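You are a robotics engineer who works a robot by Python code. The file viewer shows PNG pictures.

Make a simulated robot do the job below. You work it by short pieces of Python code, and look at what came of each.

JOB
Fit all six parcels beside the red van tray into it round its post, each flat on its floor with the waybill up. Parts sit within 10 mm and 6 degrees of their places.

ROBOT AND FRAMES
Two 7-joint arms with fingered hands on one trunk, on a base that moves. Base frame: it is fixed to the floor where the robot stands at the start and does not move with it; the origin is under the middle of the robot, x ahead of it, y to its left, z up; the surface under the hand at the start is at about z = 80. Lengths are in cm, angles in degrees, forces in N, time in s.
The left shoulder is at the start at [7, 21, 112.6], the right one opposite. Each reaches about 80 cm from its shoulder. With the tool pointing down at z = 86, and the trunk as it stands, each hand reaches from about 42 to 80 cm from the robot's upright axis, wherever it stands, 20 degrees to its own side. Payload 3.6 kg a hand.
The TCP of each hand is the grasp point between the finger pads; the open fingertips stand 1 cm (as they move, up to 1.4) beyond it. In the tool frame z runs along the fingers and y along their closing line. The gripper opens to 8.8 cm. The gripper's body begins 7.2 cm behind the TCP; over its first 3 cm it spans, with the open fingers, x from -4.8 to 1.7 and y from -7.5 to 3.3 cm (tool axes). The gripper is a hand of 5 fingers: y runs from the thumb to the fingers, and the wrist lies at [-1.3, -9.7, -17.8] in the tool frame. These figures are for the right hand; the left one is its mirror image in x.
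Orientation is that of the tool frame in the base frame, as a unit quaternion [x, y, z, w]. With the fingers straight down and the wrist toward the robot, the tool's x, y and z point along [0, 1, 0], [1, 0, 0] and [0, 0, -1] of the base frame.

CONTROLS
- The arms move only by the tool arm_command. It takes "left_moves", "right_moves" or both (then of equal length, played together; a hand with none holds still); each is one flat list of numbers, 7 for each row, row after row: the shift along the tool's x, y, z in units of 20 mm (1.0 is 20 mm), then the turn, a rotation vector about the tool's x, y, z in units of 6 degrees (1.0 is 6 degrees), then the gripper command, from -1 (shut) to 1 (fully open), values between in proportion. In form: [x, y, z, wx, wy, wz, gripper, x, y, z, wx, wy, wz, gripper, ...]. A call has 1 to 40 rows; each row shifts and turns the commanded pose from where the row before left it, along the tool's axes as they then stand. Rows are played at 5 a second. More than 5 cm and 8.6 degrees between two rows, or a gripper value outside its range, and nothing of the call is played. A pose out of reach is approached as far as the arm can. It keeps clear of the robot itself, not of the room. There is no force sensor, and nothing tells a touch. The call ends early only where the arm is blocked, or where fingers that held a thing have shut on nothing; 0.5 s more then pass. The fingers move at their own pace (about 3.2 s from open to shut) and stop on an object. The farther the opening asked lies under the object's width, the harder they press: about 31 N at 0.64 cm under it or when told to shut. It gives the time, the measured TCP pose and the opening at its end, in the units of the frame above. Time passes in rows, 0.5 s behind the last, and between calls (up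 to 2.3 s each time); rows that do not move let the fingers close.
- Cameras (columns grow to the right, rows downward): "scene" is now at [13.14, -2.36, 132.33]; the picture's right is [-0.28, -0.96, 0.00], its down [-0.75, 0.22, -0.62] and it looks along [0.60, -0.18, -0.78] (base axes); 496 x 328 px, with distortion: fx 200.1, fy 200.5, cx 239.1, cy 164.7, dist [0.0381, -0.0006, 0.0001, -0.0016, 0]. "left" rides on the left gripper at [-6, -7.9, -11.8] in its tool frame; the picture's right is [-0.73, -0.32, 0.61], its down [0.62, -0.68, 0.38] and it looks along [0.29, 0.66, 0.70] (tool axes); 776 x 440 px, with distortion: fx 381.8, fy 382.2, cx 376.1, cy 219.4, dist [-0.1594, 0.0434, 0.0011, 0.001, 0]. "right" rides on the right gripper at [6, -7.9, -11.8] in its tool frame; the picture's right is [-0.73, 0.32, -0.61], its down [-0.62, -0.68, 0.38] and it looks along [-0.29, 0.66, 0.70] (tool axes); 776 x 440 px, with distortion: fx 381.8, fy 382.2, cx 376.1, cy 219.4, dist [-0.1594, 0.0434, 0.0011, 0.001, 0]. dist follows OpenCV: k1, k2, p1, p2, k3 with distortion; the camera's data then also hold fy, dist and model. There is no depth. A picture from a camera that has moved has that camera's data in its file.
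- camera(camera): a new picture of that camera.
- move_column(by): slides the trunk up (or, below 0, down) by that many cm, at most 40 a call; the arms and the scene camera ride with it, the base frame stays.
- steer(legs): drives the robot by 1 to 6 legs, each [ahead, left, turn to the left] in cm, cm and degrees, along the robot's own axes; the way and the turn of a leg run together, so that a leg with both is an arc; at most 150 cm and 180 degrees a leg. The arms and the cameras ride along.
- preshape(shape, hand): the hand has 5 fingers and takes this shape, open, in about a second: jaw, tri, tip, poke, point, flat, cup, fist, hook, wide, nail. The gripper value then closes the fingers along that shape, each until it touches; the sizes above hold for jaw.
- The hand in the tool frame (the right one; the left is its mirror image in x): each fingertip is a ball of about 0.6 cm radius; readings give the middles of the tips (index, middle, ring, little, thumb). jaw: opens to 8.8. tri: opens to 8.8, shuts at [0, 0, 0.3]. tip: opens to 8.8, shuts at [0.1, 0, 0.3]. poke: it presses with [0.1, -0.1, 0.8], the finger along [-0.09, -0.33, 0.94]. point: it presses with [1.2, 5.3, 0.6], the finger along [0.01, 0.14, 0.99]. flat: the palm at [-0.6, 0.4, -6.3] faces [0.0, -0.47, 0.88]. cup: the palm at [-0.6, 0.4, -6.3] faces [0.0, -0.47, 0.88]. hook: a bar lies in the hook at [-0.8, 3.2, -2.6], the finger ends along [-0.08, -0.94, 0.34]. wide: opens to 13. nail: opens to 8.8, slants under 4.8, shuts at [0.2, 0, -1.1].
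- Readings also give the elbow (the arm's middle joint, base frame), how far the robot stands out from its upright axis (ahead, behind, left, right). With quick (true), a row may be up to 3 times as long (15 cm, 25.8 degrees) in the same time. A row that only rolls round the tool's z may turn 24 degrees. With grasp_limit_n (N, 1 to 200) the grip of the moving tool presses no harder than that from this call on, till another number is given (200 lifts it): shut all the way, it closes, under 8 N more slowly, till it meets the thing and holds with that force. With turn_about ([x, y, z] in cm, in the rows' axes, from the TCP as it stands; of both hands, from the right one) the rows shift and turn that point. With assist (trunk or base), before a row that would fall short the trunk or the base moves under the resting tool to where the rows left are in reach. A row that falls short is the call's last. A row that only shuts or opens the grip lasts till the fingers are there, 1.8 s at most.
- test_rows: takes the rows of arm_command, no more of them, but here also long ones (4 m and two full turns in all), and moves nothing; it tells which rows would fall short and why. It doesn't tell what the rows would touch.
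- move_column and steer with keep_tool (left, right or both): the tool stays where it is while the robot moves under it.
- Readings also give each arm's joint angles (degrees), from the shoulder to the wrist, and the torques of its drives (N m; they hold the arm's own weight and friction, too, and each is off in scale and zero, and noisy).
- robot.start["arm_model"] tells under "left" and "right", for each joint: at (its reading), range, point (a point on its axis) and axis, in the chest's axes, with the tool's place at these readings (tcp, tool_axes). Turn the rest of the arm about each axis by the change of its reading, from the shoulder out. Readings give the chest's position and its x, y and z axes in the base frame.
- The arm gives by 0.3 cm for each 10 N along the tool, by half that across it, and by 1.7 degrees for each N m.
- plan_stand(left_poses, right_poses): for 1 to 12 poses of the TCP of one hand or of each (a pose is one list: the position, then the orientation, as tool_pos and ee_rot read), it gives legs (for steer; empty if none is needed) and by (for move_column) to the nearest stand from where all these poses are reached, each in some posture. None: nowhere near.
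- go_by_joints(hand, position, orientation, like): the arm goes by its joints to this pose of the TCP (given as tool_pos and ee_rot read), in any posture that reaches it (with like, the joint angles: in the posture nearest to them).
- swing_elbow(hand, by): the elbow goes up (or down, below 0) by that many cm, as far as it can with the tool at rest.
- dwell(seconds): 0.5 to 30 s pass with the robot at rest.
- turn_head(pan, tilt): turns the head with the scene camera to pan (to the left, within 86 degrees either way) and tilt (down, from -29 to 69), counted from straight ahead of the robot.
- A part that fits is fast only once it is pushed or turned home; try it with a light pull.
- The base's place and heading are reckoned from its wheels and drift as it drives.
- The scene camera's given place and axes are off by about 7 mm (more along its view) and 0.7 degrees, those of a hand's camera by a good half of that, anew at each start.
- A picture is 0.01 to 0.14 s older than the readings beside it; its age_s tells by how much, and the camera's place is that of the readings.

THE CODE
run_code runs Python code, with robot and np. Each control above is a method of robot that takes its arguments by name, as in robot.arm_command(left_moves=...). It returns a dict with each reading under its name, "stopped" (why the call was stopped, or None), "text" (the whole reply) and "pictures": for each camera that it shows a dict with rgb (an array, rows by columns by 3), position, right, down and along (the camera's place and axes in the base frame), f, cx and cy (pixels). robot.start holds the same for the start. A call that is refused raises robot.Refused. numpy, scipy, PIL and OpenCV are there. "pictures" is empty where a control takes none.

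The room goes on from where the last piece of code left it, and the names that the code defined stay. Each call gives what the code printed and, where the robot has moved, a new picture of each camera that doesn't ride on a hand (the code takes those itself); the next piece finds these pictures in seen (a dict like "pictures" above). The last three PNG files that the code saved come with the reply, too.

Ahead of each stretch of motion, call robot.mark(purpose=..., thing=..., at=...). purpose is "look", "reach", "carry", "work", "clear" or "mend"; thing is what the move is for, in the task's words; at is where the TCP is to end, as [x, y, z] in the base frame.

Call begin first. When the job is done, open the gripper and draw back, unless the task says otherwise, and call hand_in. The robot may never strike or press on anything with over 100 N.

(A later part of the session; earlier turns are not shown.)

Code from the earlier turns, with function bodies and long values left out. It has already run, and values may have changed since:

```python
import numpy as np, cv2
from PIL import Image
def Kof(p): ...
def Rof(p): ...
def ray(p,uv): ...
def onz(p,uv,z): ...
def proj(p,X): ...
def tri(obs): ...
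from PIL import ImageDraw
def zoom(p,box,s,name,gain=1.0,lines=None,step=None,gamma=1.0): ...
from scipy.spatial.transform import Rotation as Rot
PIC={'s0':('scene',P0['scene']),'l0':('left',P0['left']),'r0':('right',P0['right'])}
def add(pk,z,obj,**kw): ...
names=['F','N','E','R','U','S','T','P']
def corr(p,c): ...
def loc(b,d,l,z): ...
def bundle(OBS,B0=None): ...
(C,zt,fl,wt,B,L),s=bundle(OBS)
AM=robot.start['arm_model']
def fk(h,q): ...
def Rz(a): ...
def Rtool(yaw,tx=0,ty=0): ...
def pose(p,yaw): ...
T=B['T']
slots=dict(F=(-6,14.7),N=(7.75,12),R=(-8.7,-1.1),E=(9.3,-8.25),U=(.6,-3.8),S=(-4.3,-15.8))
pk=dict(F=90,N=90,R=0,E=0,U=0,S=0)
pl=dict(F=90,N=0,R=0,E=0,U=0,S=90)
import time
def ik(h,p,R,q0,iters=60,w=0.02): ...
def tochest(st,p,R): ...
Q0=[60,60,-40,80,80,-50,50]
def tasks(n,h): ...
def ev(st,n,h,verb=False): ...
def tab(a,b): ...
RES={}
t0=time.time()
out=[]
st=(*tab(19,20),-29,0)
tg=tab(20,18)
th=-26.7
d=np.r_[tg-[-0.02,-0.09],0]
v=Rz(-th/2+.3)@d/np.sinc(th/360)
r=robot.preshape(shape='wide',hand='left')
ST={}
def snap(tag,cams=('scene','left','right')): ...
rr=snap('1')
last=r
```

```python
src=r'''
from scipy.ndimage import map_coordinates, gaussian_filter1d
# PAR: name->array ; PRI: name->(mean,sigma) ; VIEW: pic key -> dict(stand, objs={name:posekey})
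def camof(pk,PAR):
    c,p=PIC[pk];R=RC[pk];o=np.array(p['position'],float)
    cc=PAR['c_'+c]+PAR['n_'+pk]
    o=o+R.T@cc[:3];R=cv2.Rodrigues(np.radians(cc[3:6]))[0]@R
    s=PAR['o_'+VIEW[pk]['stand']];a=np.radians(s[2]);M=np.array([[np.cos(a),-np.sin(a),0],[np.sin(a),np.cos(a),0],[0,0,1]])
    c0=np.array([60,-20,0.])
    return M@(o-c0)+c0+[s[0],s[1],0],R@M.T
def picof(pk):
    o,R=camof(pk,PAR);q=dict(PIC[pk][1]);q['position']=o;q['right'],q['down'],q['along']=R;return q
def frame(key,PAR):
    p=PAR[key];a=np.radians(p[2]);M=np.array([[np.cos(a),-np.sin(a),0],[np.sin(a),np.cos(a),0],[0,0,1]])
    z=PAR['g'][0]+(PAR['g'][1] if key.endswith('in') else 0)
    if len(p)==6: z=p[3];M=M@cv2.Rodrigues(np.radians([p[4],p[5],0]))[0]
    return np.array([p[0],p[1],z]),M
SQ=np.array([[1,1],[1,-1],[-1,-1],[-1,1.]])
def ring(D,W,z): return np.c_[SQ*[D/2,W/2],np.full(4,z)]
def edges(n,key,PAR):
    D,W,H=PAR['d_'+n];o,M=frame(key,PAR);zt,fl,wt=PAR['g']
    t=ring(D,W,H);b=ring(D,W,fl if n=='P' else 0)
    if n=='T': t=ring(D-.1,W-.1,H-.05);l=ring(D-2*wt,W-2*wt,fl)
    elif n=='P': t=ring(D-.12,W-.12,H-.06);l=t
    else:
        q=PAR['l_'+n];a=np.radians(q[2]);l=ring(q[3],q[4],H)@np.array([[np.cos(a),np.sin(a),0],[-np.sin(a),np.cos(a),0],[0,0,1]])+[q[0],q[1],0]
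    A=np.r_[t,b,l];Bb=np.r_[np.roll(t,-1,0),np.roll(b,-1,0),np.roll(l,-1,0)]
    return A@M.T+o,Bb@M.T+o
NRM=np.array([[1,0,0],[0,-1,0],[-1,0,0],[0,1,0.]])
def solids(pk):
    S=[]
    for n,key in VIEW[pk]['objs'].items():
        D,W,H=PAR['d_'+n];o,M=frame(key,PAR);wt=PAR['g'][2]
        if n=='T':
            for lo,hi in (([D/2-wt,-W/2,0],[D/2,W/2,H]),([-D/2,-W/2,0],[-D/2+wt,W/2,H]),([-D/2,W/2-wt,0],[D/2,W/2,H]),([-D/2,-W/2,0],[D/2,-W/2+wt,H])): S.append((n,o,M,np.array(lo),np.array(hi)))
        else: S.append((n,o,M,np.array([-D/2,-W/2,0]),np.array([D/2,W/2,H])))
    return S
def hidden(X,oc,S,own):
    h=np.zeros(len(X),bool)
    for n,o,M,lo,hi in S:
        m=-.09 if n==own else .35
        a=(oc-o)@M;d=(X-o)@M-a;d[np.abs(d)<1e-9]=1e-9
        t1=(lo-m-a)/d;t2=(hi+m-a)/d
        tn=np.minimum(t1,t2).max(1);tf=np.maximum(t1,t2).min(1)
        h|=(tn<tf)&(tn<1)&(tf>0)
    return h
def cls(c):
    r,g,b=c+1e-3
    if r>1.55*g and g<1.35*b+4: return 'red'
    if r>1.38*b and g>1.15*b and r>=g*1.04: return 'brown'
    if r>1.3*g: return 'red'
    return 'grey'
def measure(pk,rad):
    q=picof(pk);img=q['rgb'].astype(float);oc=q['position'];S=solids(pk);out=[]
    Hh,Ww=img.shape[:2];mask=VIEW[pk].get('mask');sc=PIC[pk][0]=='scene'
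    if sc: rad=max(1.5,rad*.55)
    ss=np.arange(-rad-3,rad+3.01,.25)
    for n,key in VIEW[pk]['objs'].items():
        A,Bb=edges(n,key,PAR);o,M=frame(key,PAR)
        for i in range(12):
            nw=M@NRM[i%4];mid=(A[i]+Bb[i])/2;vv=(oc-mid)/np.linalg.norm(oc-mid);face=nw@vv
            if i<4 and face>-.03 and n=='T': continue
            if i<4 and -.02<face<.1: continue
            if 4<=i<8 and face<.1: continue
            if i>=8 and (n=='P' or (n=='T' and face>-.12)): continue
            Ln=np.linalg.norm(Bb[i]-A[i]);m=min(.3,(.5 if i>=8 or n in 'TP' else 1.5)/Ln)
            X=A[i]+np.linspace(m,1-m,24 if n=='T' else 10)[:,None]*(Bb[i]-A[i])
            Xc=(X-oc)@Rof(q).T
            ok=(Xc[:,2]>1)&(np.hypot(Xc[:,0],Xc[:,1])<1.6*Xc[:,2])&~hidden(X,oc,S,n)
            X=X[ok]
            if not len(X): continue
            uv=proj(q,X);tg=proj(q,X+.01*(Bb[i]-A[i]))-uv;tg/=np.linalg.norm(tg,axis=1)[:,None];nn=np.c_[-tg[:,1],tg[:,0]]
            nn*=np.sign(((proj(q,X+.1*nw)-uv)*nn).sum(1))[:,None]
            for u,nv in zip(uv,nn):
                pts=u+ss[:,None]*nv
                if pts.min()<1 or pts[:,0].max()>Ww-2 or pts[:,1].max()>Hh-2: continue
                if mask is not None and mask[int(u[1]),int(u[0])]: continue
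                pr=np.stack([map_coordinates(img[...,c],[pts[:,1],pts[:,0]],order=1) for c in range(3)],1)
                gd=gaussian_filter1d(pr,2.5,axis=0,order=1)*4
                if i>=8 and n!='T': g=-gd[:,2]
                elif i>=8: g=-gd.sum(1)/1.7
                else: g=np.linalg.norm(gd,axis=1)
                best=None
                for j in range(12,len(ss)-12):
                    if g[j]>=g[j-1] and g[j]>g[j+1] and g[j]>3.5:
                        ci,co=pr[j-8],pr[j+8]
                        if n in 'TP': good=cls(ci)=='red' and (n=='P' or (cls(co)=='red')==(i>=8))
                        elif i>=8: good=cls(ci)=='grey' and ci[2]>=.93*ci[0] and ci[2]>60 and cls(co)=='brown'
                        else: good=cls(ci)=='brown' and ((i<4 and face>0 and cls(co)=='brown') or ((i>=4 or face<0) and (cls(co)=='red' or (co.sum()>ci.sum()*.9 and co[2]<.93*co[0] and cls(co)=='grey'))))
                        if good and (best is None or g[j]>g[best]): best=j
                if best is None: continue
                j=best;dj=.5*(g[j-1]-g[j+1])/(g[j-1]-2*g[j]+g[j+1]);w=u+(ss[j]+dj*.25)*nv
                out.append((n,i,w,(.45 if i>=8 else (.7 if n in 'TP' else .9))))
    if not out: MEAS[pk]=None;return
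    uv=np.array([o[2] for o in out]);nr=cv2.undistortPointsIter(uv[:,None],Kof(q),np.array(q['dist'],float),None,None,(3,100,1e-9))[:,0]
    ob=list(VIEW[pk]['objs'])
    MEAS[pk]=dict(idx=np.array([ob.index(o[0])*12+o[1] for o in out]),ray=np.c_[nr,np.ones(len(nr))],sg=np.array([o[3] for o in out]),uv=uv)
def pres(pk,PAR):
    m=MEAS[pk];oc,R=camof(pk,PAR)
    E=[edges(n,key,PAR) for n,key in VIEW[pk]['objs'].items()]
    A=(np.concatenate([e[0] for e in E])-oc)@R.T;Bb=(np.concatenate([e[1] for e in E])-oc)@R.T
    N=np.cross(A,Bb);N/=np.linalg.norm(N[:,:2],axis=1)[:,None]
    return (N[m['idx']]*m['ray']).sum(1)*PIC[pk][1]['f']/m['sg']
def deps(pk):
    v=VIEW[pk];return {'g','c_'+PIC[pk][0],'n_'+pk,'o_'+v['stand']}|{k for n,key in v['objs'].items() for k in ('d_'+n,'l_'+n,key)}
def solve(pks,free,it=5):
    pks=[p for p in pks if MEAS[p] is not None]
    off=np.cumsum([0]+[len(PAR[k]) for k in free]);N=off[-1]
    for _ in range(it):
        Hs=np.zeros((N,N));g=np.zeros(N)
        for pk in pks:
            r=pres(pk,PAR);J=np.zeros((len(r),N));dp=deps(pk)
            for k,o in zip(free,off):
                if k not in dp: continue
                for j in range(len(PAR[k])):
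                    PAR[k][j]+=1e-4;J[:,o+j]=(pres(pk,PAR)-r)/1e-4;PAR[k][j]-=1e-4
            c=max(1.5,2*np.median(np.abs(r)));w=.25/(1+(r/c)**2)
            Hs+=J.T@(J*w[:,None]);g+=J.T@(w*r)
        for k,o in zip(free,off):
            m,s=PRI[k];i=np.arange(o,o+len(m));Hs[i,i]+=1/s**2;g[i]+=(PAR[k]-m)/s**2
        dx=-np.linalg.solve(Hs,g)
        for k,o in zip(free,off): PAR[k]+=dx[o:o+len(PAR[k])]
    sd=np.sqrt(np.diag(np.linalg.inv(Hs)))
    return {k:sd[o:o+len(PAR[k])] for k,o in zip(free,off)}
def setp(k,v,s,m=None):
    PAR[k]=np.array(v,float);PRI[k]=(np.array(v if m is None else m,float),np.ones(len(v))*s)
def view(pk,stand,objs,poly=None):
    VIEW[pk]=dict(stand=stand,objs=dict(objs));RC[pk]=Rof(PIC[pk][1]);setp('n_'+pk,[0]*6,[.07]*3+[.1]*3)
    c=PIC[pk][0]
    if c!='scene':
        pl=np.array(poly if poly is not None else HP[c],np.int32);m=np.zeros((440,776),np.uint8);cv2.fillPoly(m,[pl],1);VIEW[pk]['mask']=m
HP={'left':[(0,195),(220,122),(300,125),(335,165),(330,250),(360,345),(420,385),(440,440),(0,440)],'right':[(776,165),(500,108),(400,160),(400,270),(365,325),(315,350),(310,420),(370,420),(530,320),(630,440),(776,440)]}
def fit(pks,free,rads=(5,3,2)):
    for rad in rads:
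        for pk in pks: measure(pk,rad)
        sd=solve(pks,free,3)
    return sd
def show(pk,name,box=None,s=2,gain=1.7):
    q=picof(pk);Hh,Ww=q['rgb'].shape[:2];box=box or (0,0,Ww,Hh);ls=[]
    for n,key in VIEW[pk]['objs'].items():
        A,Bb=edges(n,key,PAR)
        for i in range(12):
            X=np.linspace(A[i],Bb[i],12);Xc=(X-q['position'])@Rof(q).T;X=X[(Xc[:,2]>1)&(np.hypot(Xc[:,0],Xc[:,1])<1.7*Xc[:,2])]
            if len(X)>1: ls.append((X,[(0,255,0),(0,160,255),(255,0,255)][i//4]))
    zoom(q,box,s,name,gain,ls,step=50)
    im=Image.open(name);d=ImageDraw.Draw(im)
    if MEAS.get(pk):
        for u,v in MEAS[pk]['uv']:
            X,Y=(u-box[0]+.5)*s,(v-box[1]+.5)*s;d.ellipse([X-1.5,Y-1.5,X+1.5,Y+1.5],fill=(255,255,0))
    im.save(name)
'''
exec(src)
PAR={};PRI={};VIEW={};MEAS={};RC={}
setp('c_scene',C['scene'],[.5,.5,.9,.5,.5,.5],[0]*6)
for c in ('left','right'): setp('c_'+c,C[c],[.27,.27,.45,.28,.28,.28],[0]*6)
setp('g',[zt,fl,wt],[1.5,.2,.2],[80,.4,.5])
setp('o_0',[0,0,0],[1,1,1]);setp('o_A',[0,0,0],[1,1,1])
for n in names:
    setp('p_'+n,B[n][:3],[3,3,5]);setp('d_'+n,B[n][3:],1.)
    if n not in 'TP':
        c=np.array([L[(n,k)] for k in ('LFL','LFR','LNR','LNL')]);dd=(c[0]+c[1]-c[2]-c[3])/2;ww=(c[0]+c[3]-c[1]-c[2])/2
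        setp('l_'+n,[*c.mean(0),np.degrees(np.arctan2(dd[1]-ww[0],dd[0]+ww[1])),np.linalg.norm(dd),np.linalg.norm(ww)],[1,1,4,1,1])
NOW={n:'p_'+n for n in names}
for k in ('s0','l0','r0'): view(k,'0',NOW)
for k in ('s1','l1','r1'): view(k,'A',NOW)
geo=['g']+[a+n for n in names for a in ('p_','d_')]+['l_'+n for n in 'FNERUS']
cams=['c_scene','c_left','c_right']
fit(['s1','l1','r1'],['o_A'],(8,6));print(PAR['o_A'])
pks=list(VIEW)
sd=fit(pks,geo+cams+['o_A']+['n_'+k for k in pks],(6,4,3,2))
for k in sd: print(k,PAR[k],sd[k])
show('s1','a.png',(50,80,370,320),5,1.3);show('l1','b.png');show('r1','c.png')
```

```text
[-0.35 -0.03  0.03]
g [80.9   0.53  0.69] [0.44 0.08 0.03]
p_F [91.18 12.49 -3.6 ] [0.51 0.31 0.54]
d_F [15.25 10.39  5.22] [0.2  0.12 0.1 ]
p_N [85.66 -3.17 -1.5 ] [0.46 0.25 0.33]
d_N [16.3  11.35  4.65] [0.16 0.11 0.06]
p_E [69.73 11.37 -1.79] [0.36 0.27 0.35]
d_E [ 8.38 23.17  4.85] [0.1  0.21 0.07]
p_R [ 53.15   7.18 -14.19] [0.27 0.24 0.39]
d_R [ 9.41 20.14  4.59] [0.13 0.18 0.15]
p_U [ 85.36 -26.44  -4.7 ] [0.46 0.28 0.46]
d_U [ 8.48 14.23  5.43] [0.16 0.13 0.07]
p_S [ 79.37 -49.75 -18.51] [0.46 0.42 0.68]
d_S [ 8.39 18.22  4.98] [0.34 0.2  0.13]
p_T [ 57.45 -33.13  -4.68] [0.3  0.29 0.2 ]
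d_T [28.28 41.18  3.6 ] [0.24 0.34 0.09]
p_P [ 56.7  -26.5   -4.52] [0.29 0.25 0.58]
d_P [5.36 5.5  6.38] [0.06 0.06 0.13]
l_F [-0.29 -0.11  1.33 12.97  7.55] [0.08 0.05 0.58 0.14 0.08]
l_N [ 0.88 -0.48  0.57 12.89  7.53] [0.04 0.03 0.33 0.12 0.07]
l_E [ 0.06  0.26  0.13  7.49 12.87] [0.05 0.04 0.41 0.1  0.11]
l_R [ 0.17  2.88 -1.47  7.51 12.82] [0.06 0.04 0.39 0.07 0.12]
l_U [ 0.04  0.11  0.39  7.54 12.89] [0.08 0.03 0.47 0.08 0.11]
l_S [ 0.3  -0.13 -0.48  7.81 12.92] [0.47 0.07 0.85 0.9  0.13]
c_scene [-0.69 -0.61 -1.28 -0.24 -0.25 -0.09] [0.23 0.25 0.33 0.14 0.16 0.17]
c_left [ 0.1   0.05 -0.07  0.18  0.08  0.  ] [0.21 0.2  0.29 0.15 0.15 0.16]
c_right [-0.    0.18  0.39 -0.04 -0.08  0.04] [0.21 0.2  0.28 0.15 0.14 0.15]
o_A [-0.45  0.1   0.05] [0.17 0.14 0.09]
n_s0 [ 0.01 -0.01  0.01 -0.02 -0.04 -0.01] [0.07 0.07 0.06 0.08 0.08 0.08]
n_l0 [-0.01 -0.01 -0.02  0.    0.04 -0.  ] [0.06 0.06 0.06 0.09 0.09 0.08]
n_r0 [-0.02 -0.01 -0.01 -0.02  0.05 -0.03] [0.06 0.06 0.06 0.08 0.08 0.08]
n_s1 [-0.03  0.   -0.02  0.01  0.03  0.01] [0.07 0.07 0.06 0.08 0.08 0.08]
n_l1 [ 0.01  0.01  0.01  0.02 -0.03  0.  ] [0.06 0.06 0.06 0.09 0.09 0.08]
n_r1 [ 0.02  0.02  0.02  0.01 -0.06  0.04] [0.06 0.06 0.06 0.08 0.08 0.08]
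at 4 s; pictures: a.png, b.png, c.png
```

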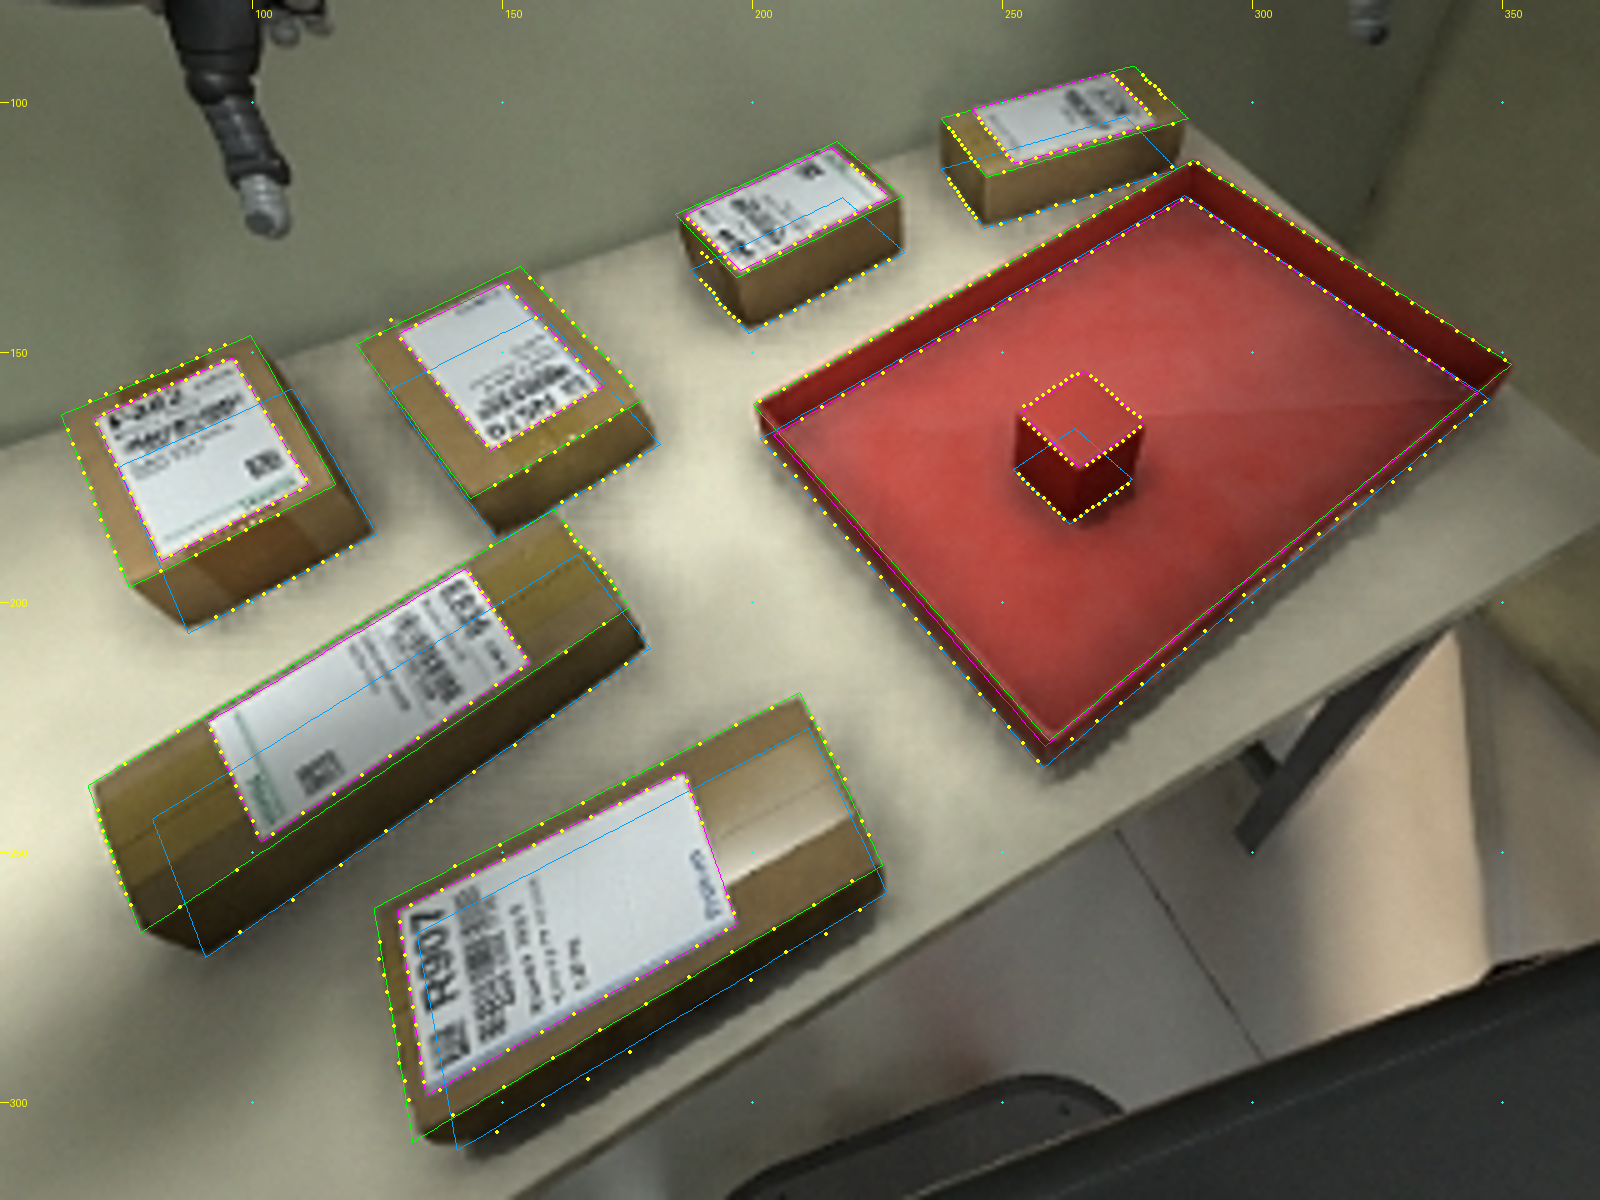

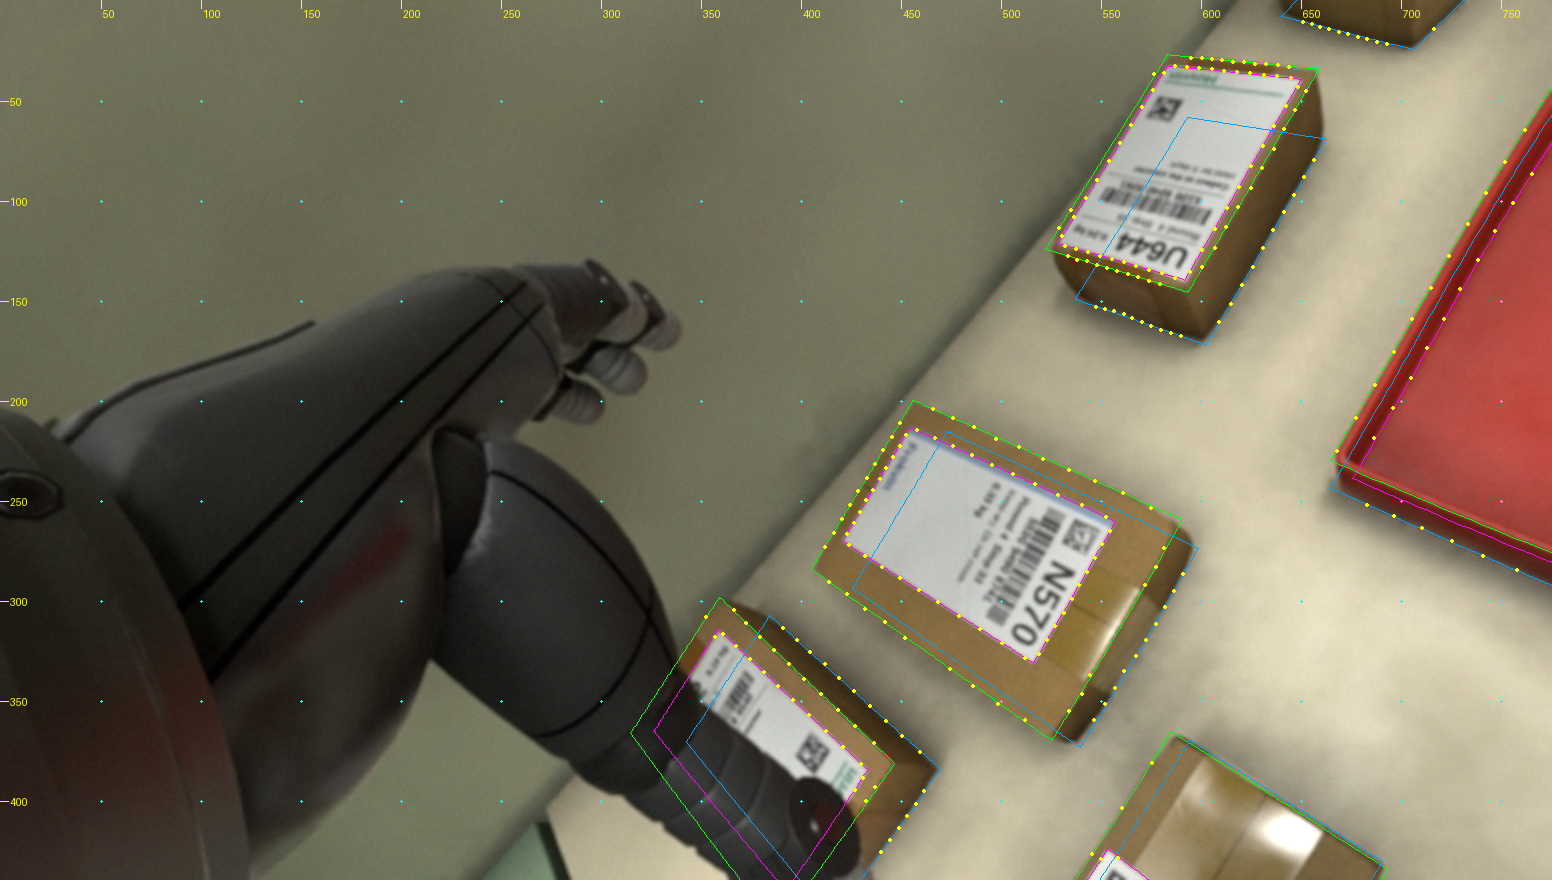

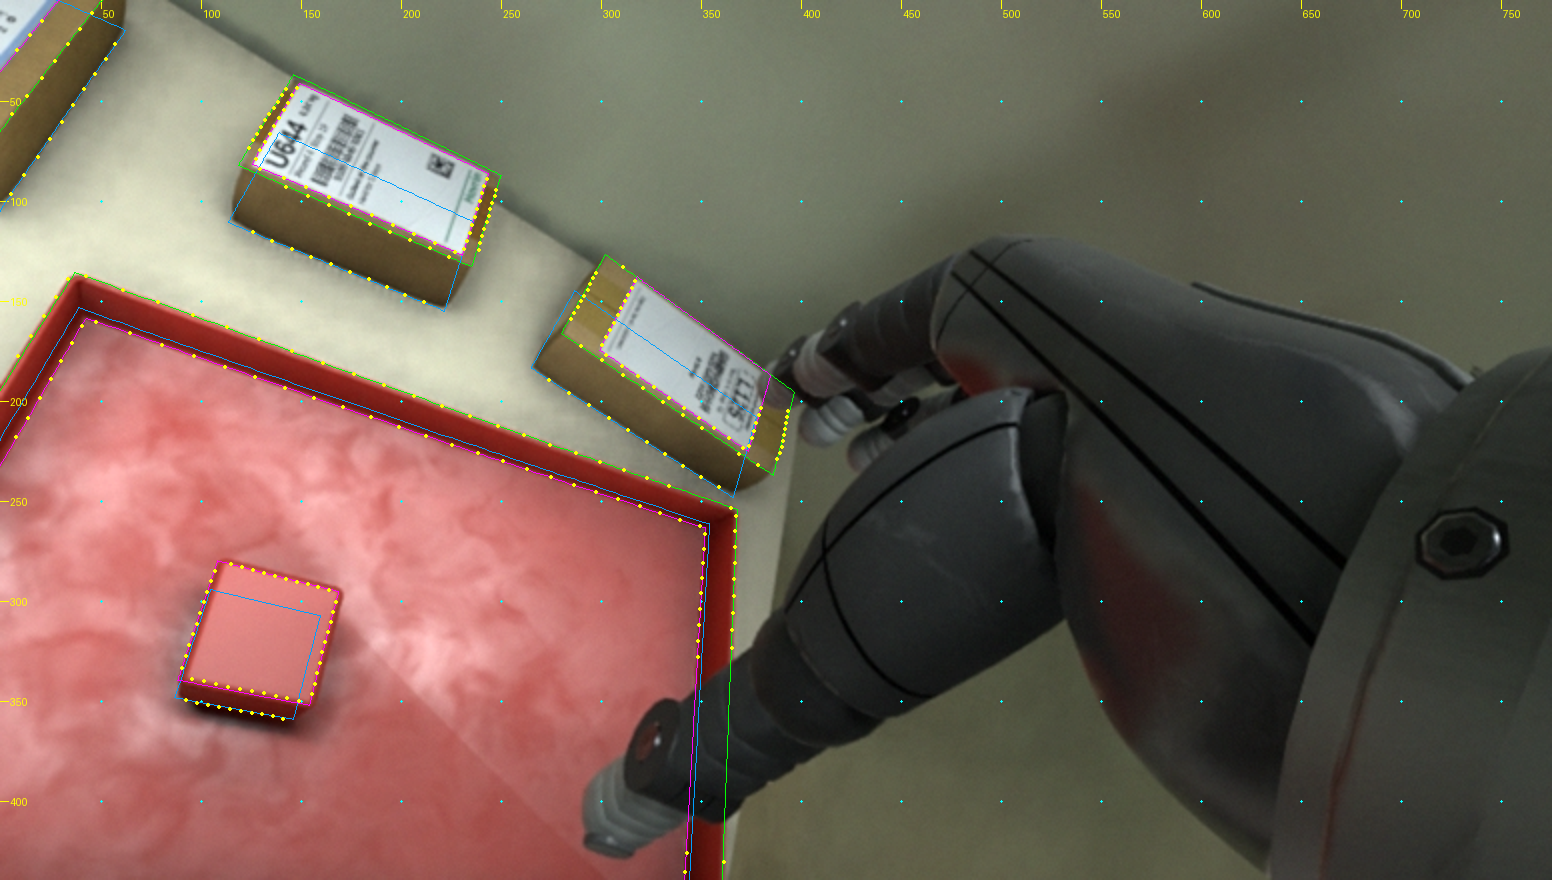

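```python
show('l1','a.png',(650,170,776,300),9,1.8)
show('r0','b.png',(10,240,150,400),8,1.8)
show('l0','c.png',(620,0,776,170),7,2)
```

```text
at 4 s; pictures: a.png, b.png, c.png
```

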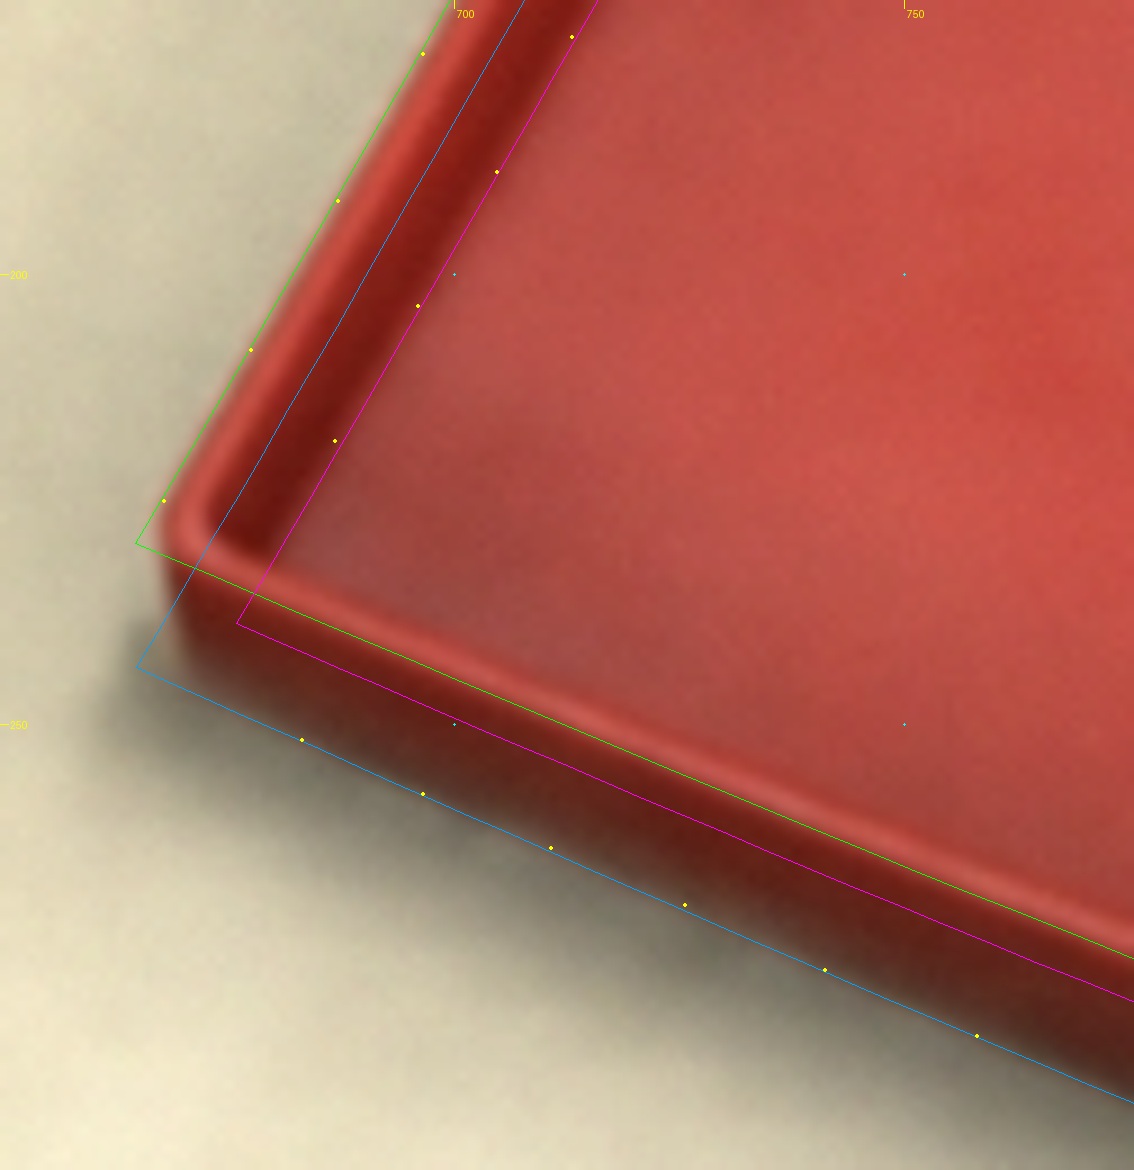

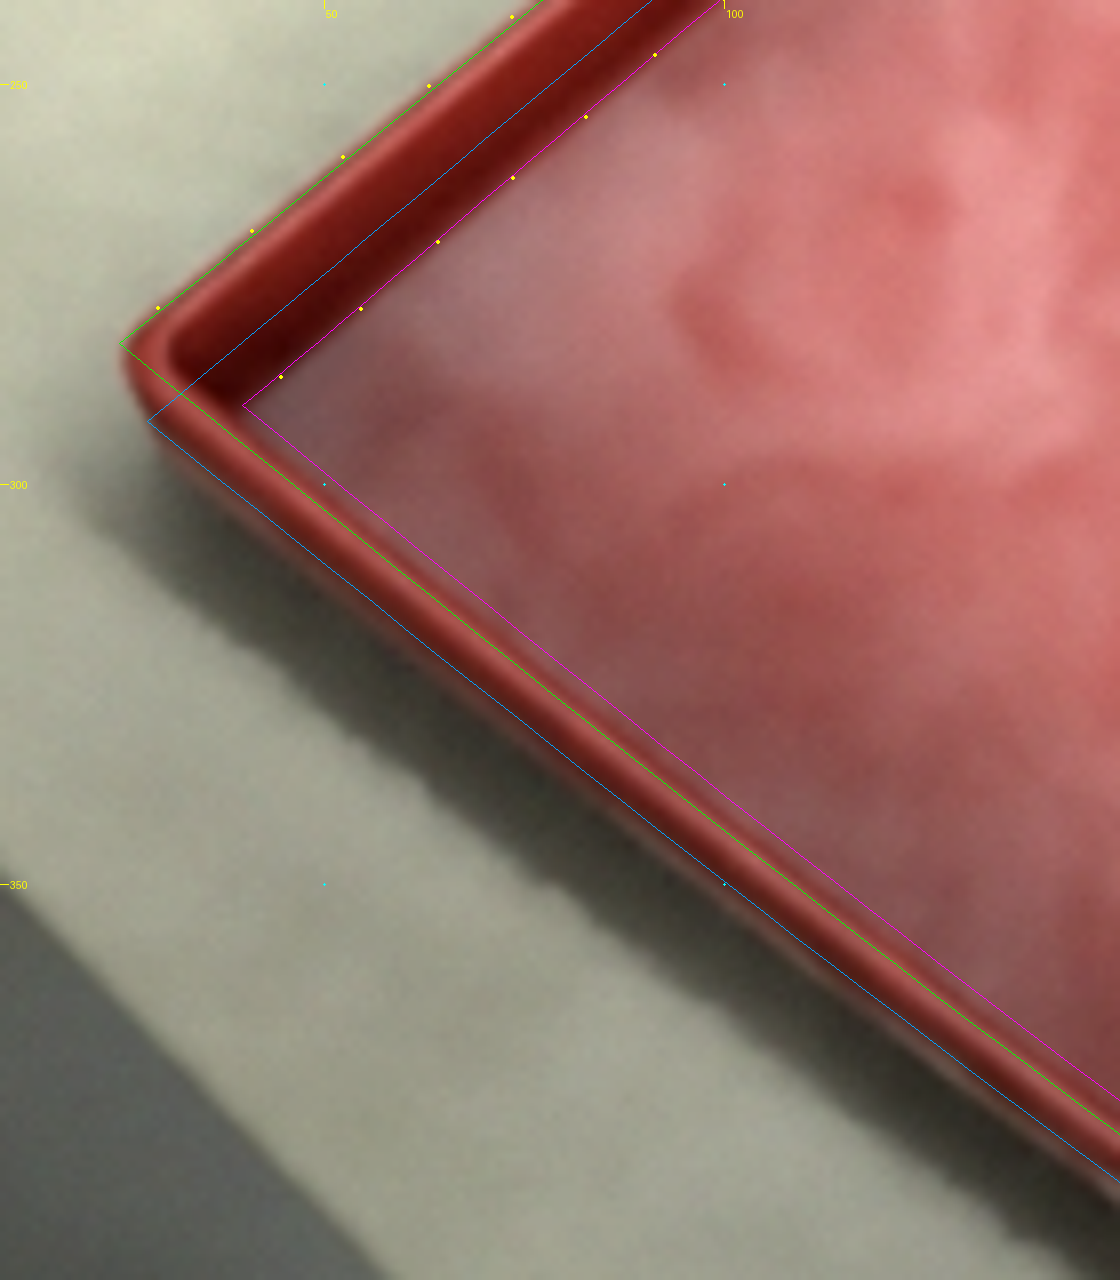

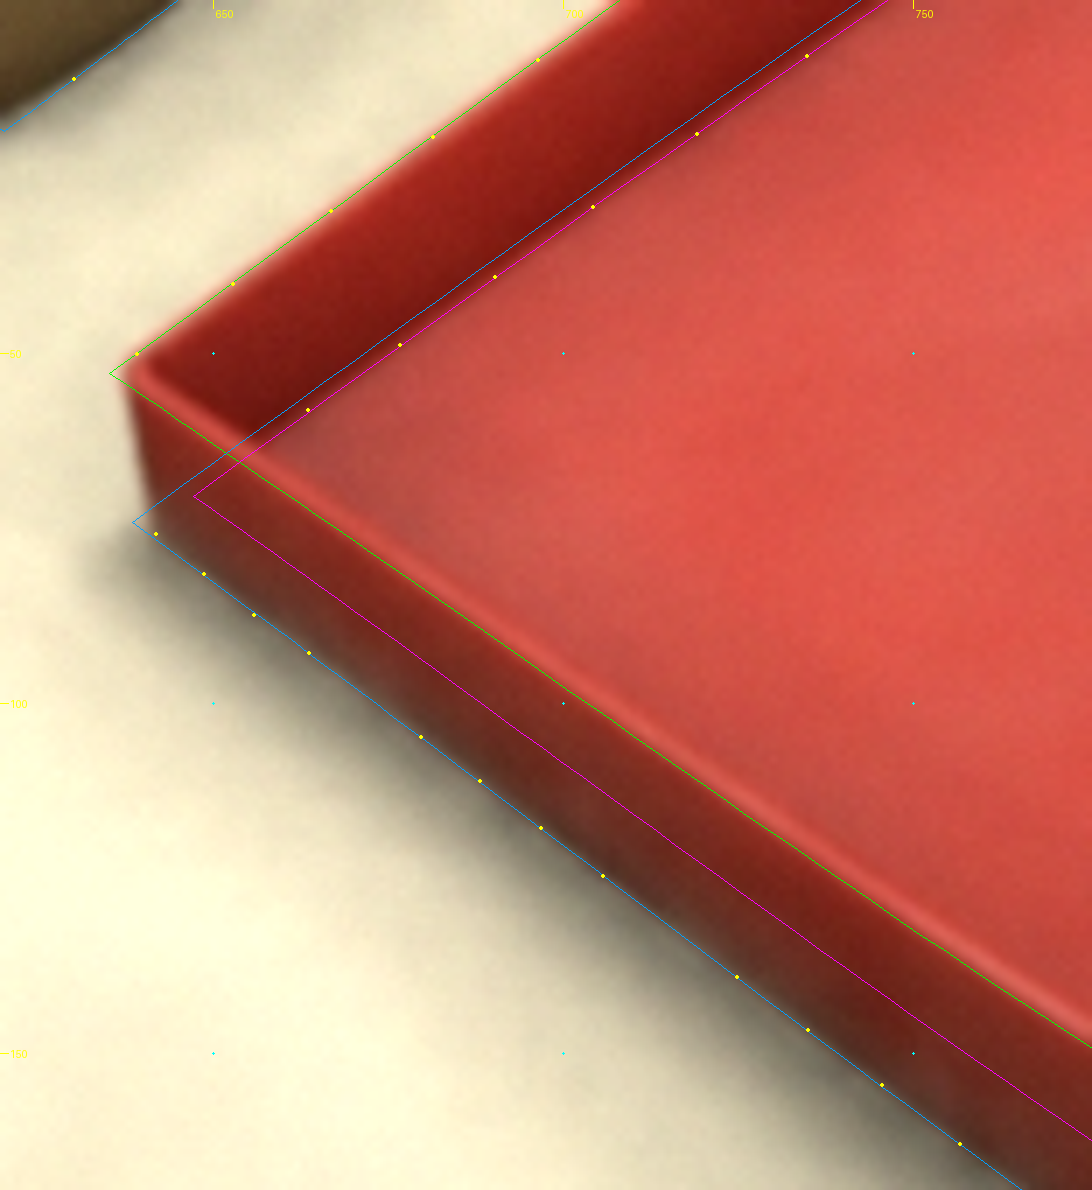

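```python
src=src.replace("if n=='T': t=ring(D-.1,W-.1,H-.05);l=","if n=='T': t=ring(D-.1,W-.1,H-.05);b=ring(D-2*wt+.1,W-2*wt+.1,H-.05);l=")
src=src.replace("if i<4 and face>-.03 and n=='T': continue","if n=='T' and ((i<4 and face>-.02 and sc) or (4<=i<8 and (sc or face>-.12 or face<-.6))): continue")
src=src.replace("if i<4 and -.02<face<.1: continue","if i<4 and -.02<face<(.06 if n=='T' else .1): continue")
src=src.replace("if 4<=i<8 and face<.1: continue","if 4<=i<8 and n!='T' and face<(.3 if sc else .15): continue")
src=src.replace("elif i>=8: g=-gd.sum(1)/1.7","elif i>=8 or (n=='T' and i<4 and face>0): g=-gd.sum(1)/1.7\n                elif n=='T' and i>=4: g=gd.sum(1)/1.7")
src=src.replace("if n in 'TP': good=cls(ci)=='red' and (n=='P' or (cls(co)=='red')==(i>=8))","if n in 'TP': good=cls(ci)=='red' and (n=='P' or (cls(co)=='red')==(i>=4 or face>0))")
src=src.replace("gd=gaussian_filter1d(pr,2.5,axis=0,order=1)*4","mu=pr.mean();gd=gaussian_filter1d((pr/mu)**GAM*mu/GAM,2.5,axis=0,order=1)*4")
src=src.replace("(.7 if n in 'TP' else .9)","(.7 if n in 'TP' else (.8 if i<4 else 1.5))")
exec(src)
def report():
    Tp=PAR['p_T'];D,W,H=PAR['d_T'];wt=PAR['g'][2];pd,pl_,_=Rz(-Tp[2])@np.r_[PAR['p_P'][:2]-Tp[:2],0];a,b,_=PAR['d_P']
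    print('g',PAR['g'],'inner',round(D-2*wt,2),round(W-2*wt,2),'H',round(H,2),'post',PAR['d_P'],'gaps near far left right',np.array([D/2-wt+pd-a/2,D/2-wt-pd-a/2,W/2-wt-pl_-b/2,W/2-wt+pl_-b/2]))
    for n in 'FNERUS': print(n,PAR['d_'+n],PAR['l_'+n],PAR[NOW[n]])
    print('T',Tp)
for GAM in (1.0,2.2):
    sd=fit(pks,geo+cams+['o_A']+['n_'+k for k in pks],(5,3,2,2));report()
show('r0','b.png',(0,0,440,440),3,1.8)
```

```text
g [80.92  0.44  0.66] inner 27.11 39.88 H 3.58 post [5.31 5.51 6.25] gaps near far left right [ 9.74 12.07 10.63 23.74]
F [15.25 10.37  5.22] [-0.28 -0.11  1.27 12.97  7.54] [91.12 12.48 -3.53]
N [16.3  11.32  4.65] [ 0.88 -0.48  0.54 12.88  7.53] [85.6  -3.16 -1.46]
E [ 8.37 23.14  4.85] [ 0.06  0.26  0.14  7.48 12.85] [69.7  11.36 -1.82]
R [ 9.37 20.13  4.57] [ 0.14  2.88 -1.46  7.51 12.82] [ 53.16   7.18 -14.2 ]
U [ 8.51 14.23  5.41] [ 0.03  0.11  0.4   7.53 12.89] [ 85.34 -26.43  -4.69]
S [ 8.37 18.3   4.95] [ 0.32 -0.17 -0.38  7.8  12.93] [ 79.33 -49.71 -18.61]
T [ 57.36 -33.14  -4.65]
g [80.82  0.51  0.71] inner 27.05 39.87 H 3.78 post [5.29 5.23 6.25] gaps near far left right [ 9.76 12.   10.89 23.75]
F [15.24 10.36  5.36] [-0.34 -0.13  1.36 12.81  7.43] [91.16 12.46 -3.57]
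N [16.29 11.33  4.75] [ 0.86 -0.48  0.55 12.76  7.42] [85.67 -3.19 -1.45]
E [ 8.39 23.17  4.96] [ 0.06  0.24  0.08  7.44 12.75] [69.75 11.34 -1.76]
R [ 9.37 20.15  4.68] [ 0.12  2.87 -1.46  7.43 12.73] [ 53.2    7.14 -14.19]
U [ 8.42 14.28  5.55] [ 0.06  0.13  0.41  7.44 12.78] [ 85.37 -26.48  -4.7 ]
S [ 8.33 18.21  5.09] [ 0.36 -0.08 -0.42  7.78 12.84] [ 79.38 -49.84 -18.5 ]
T [ 57.41 -33.19  -4.64]
at 4 s; pictures: b.png
```

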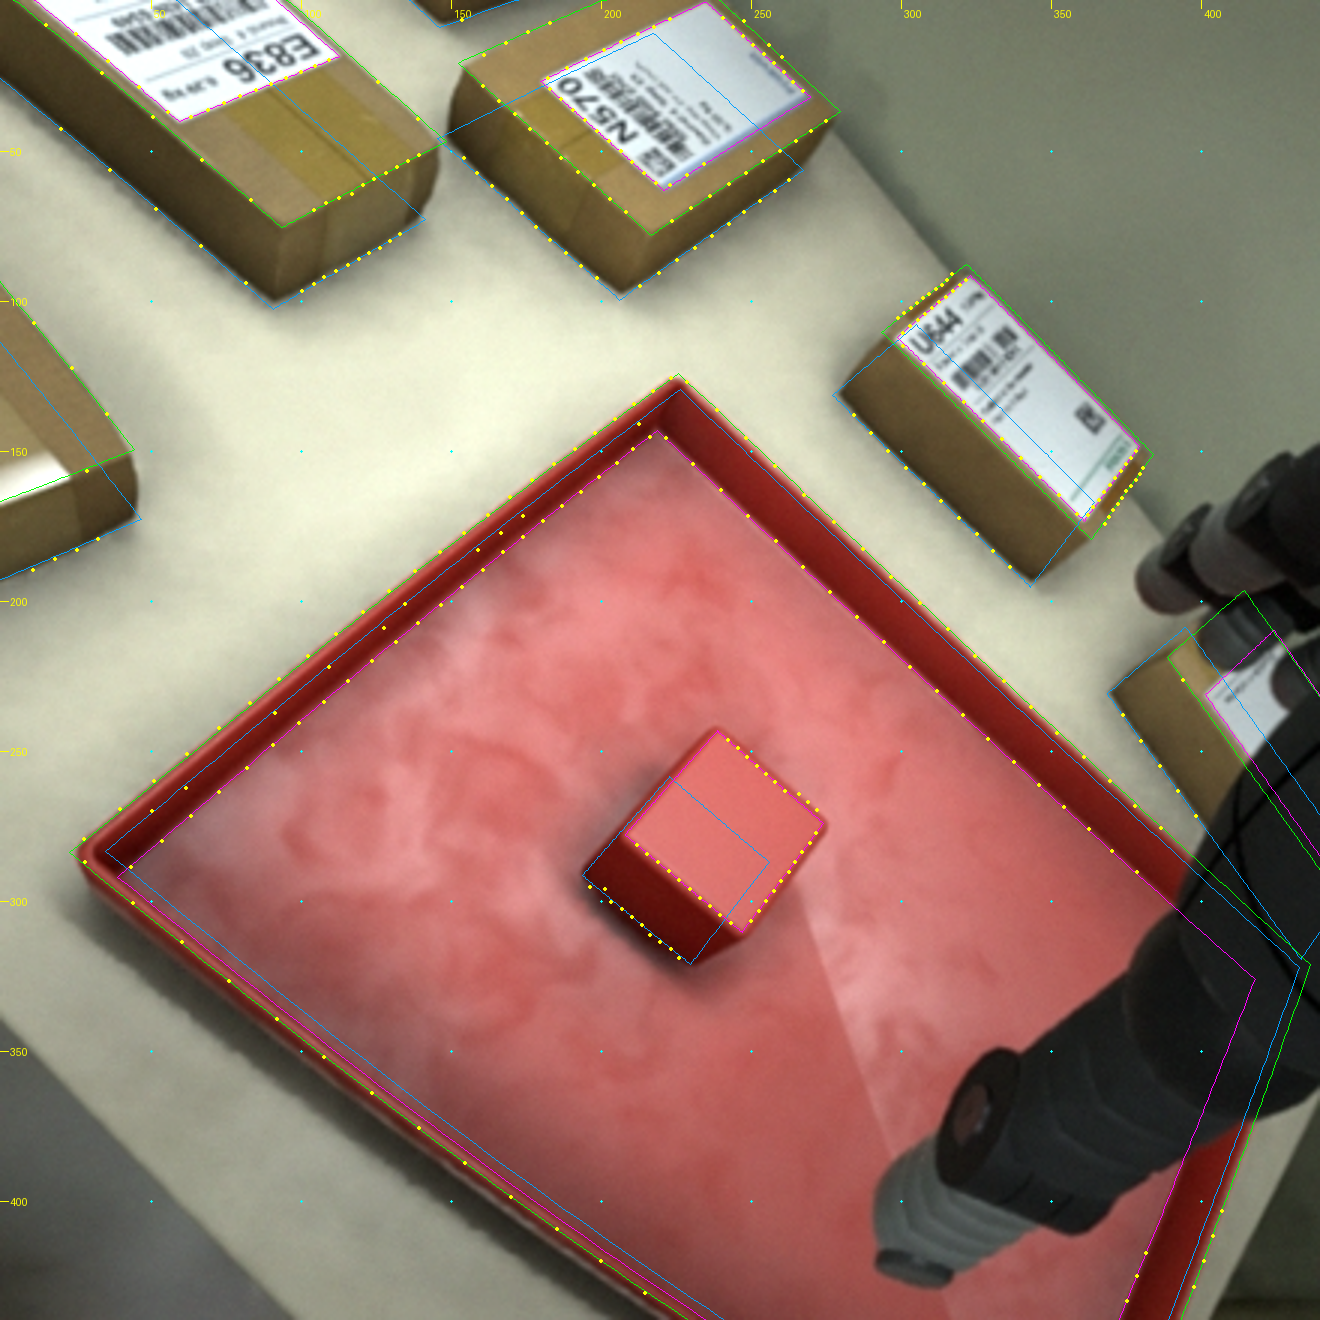

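```python
GAM=1.4
sd=fit(pks,geo+cams+['o_A']+['n_'+k for k in pks],(3,2));report()
def tool(r,h): return np.array(r[h+'_tool_pos'],float),Rot.from_quat(r[h+'_ee_rot']).as_matrix()
def tipshow(pk,r,h,box,s,name,gain=3,cc=None):
    c,p=PIC[pk];q=corr(p,PAR['c_'+c] if cc is None else cc);t,R=tool(r,h);ls=[]
    for tp in r[h+'_fingertips']:
        X=t+R@tp;v=X-q['position'];v/=np.linalg.norm(v);e1=np.cross(v,[0,0,1]);e1/=np.linalg.norm(e1);e2=np.cross(v,e1)
        ls.append(([X+.6*(np.cos(a)*e1+np.sin(a)*e2) for a in np.linspace(0,2*np.pi,20)],(0,255,0)))
    zoom(q,box,s,name,gain,ls,gamma=.8)
print(ST['l1'].keys())
tipshow('l0',robot.start,'left',(260,150,390,260),6,'t1.png');tipshow('l0',robot.start,'left',(360,330,490,440),6,'t2.png')
tipshow('r0',robot.start,'right',(350,140,480,250),6,'t3.png');tipshow('r0',robot.start,'right',(260,330,390,440),6,'t4.png')
tipshow('l1',last,'left',(240,110,370,220),6,'t5.png');tipshow('s1',last,'left',(70,70,135,135),10,'t6.png')
def mont(fs,name,nc=2):
    ims=[Image.open(f) for f in fs];w=max(i.width for i in ims);h=max(i.height for i in ims)
    M=Image.new('RGB',(w*nc,h*((len(ims)+nc-1)//nc)))
    for k,i in enumerate(ims): M.paste(i,(k%nc*w,k//nc*h))
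    M.save(name)
mont(['t1.png','t2.png'],'a.png');mont(['t3.png','t4.png'],'b.png');mont(['t5.png','t6.png'],'c.png')
```

```text
g [80.86  0.48  0.68] inner 27.11 39.91 H 3.68 post [5.31 5.23 6.25] gaps near far left right [ 9.77 12.04 10.9  23.78]
F [15.26 10.38  5.28] [-0.3  -0.12  1.28 12.92  7.5 ] [91.17 12.47 -3.53]
N [16.3  11.33  4.7 ] [ 0.87 -0.48  0.56 12.84  7.49] [85.66 -3.18 -1.45]
E [ 8.38 23.16  4.9 ] [ 0.06  0.25  0.12  7.47 12.82] [69.74 11.35 -1.79]
R [ 9.38 20.15  4.62] [ 0.14  2.87 -1.45  7.48 12.79] [ 53.18   7.15 -14.19]
U [ 8.43 14.26  5.48] [ 0.07  0.12  0.44  7.51 12.85] [ 85.36 -26.47  -4.73]
S [ 8.38 18.23  5.01] [ 0.32 -0.1  -0.45  7.8  12.91] [ 79.4  -49.85 -18.51]
T [ 57.39 -33.19  -4.65]
dict_keys(['stopped', 'text', 'taken', 'pictures'])
at 4 s; pictures: a.png, b.png, c.png
```

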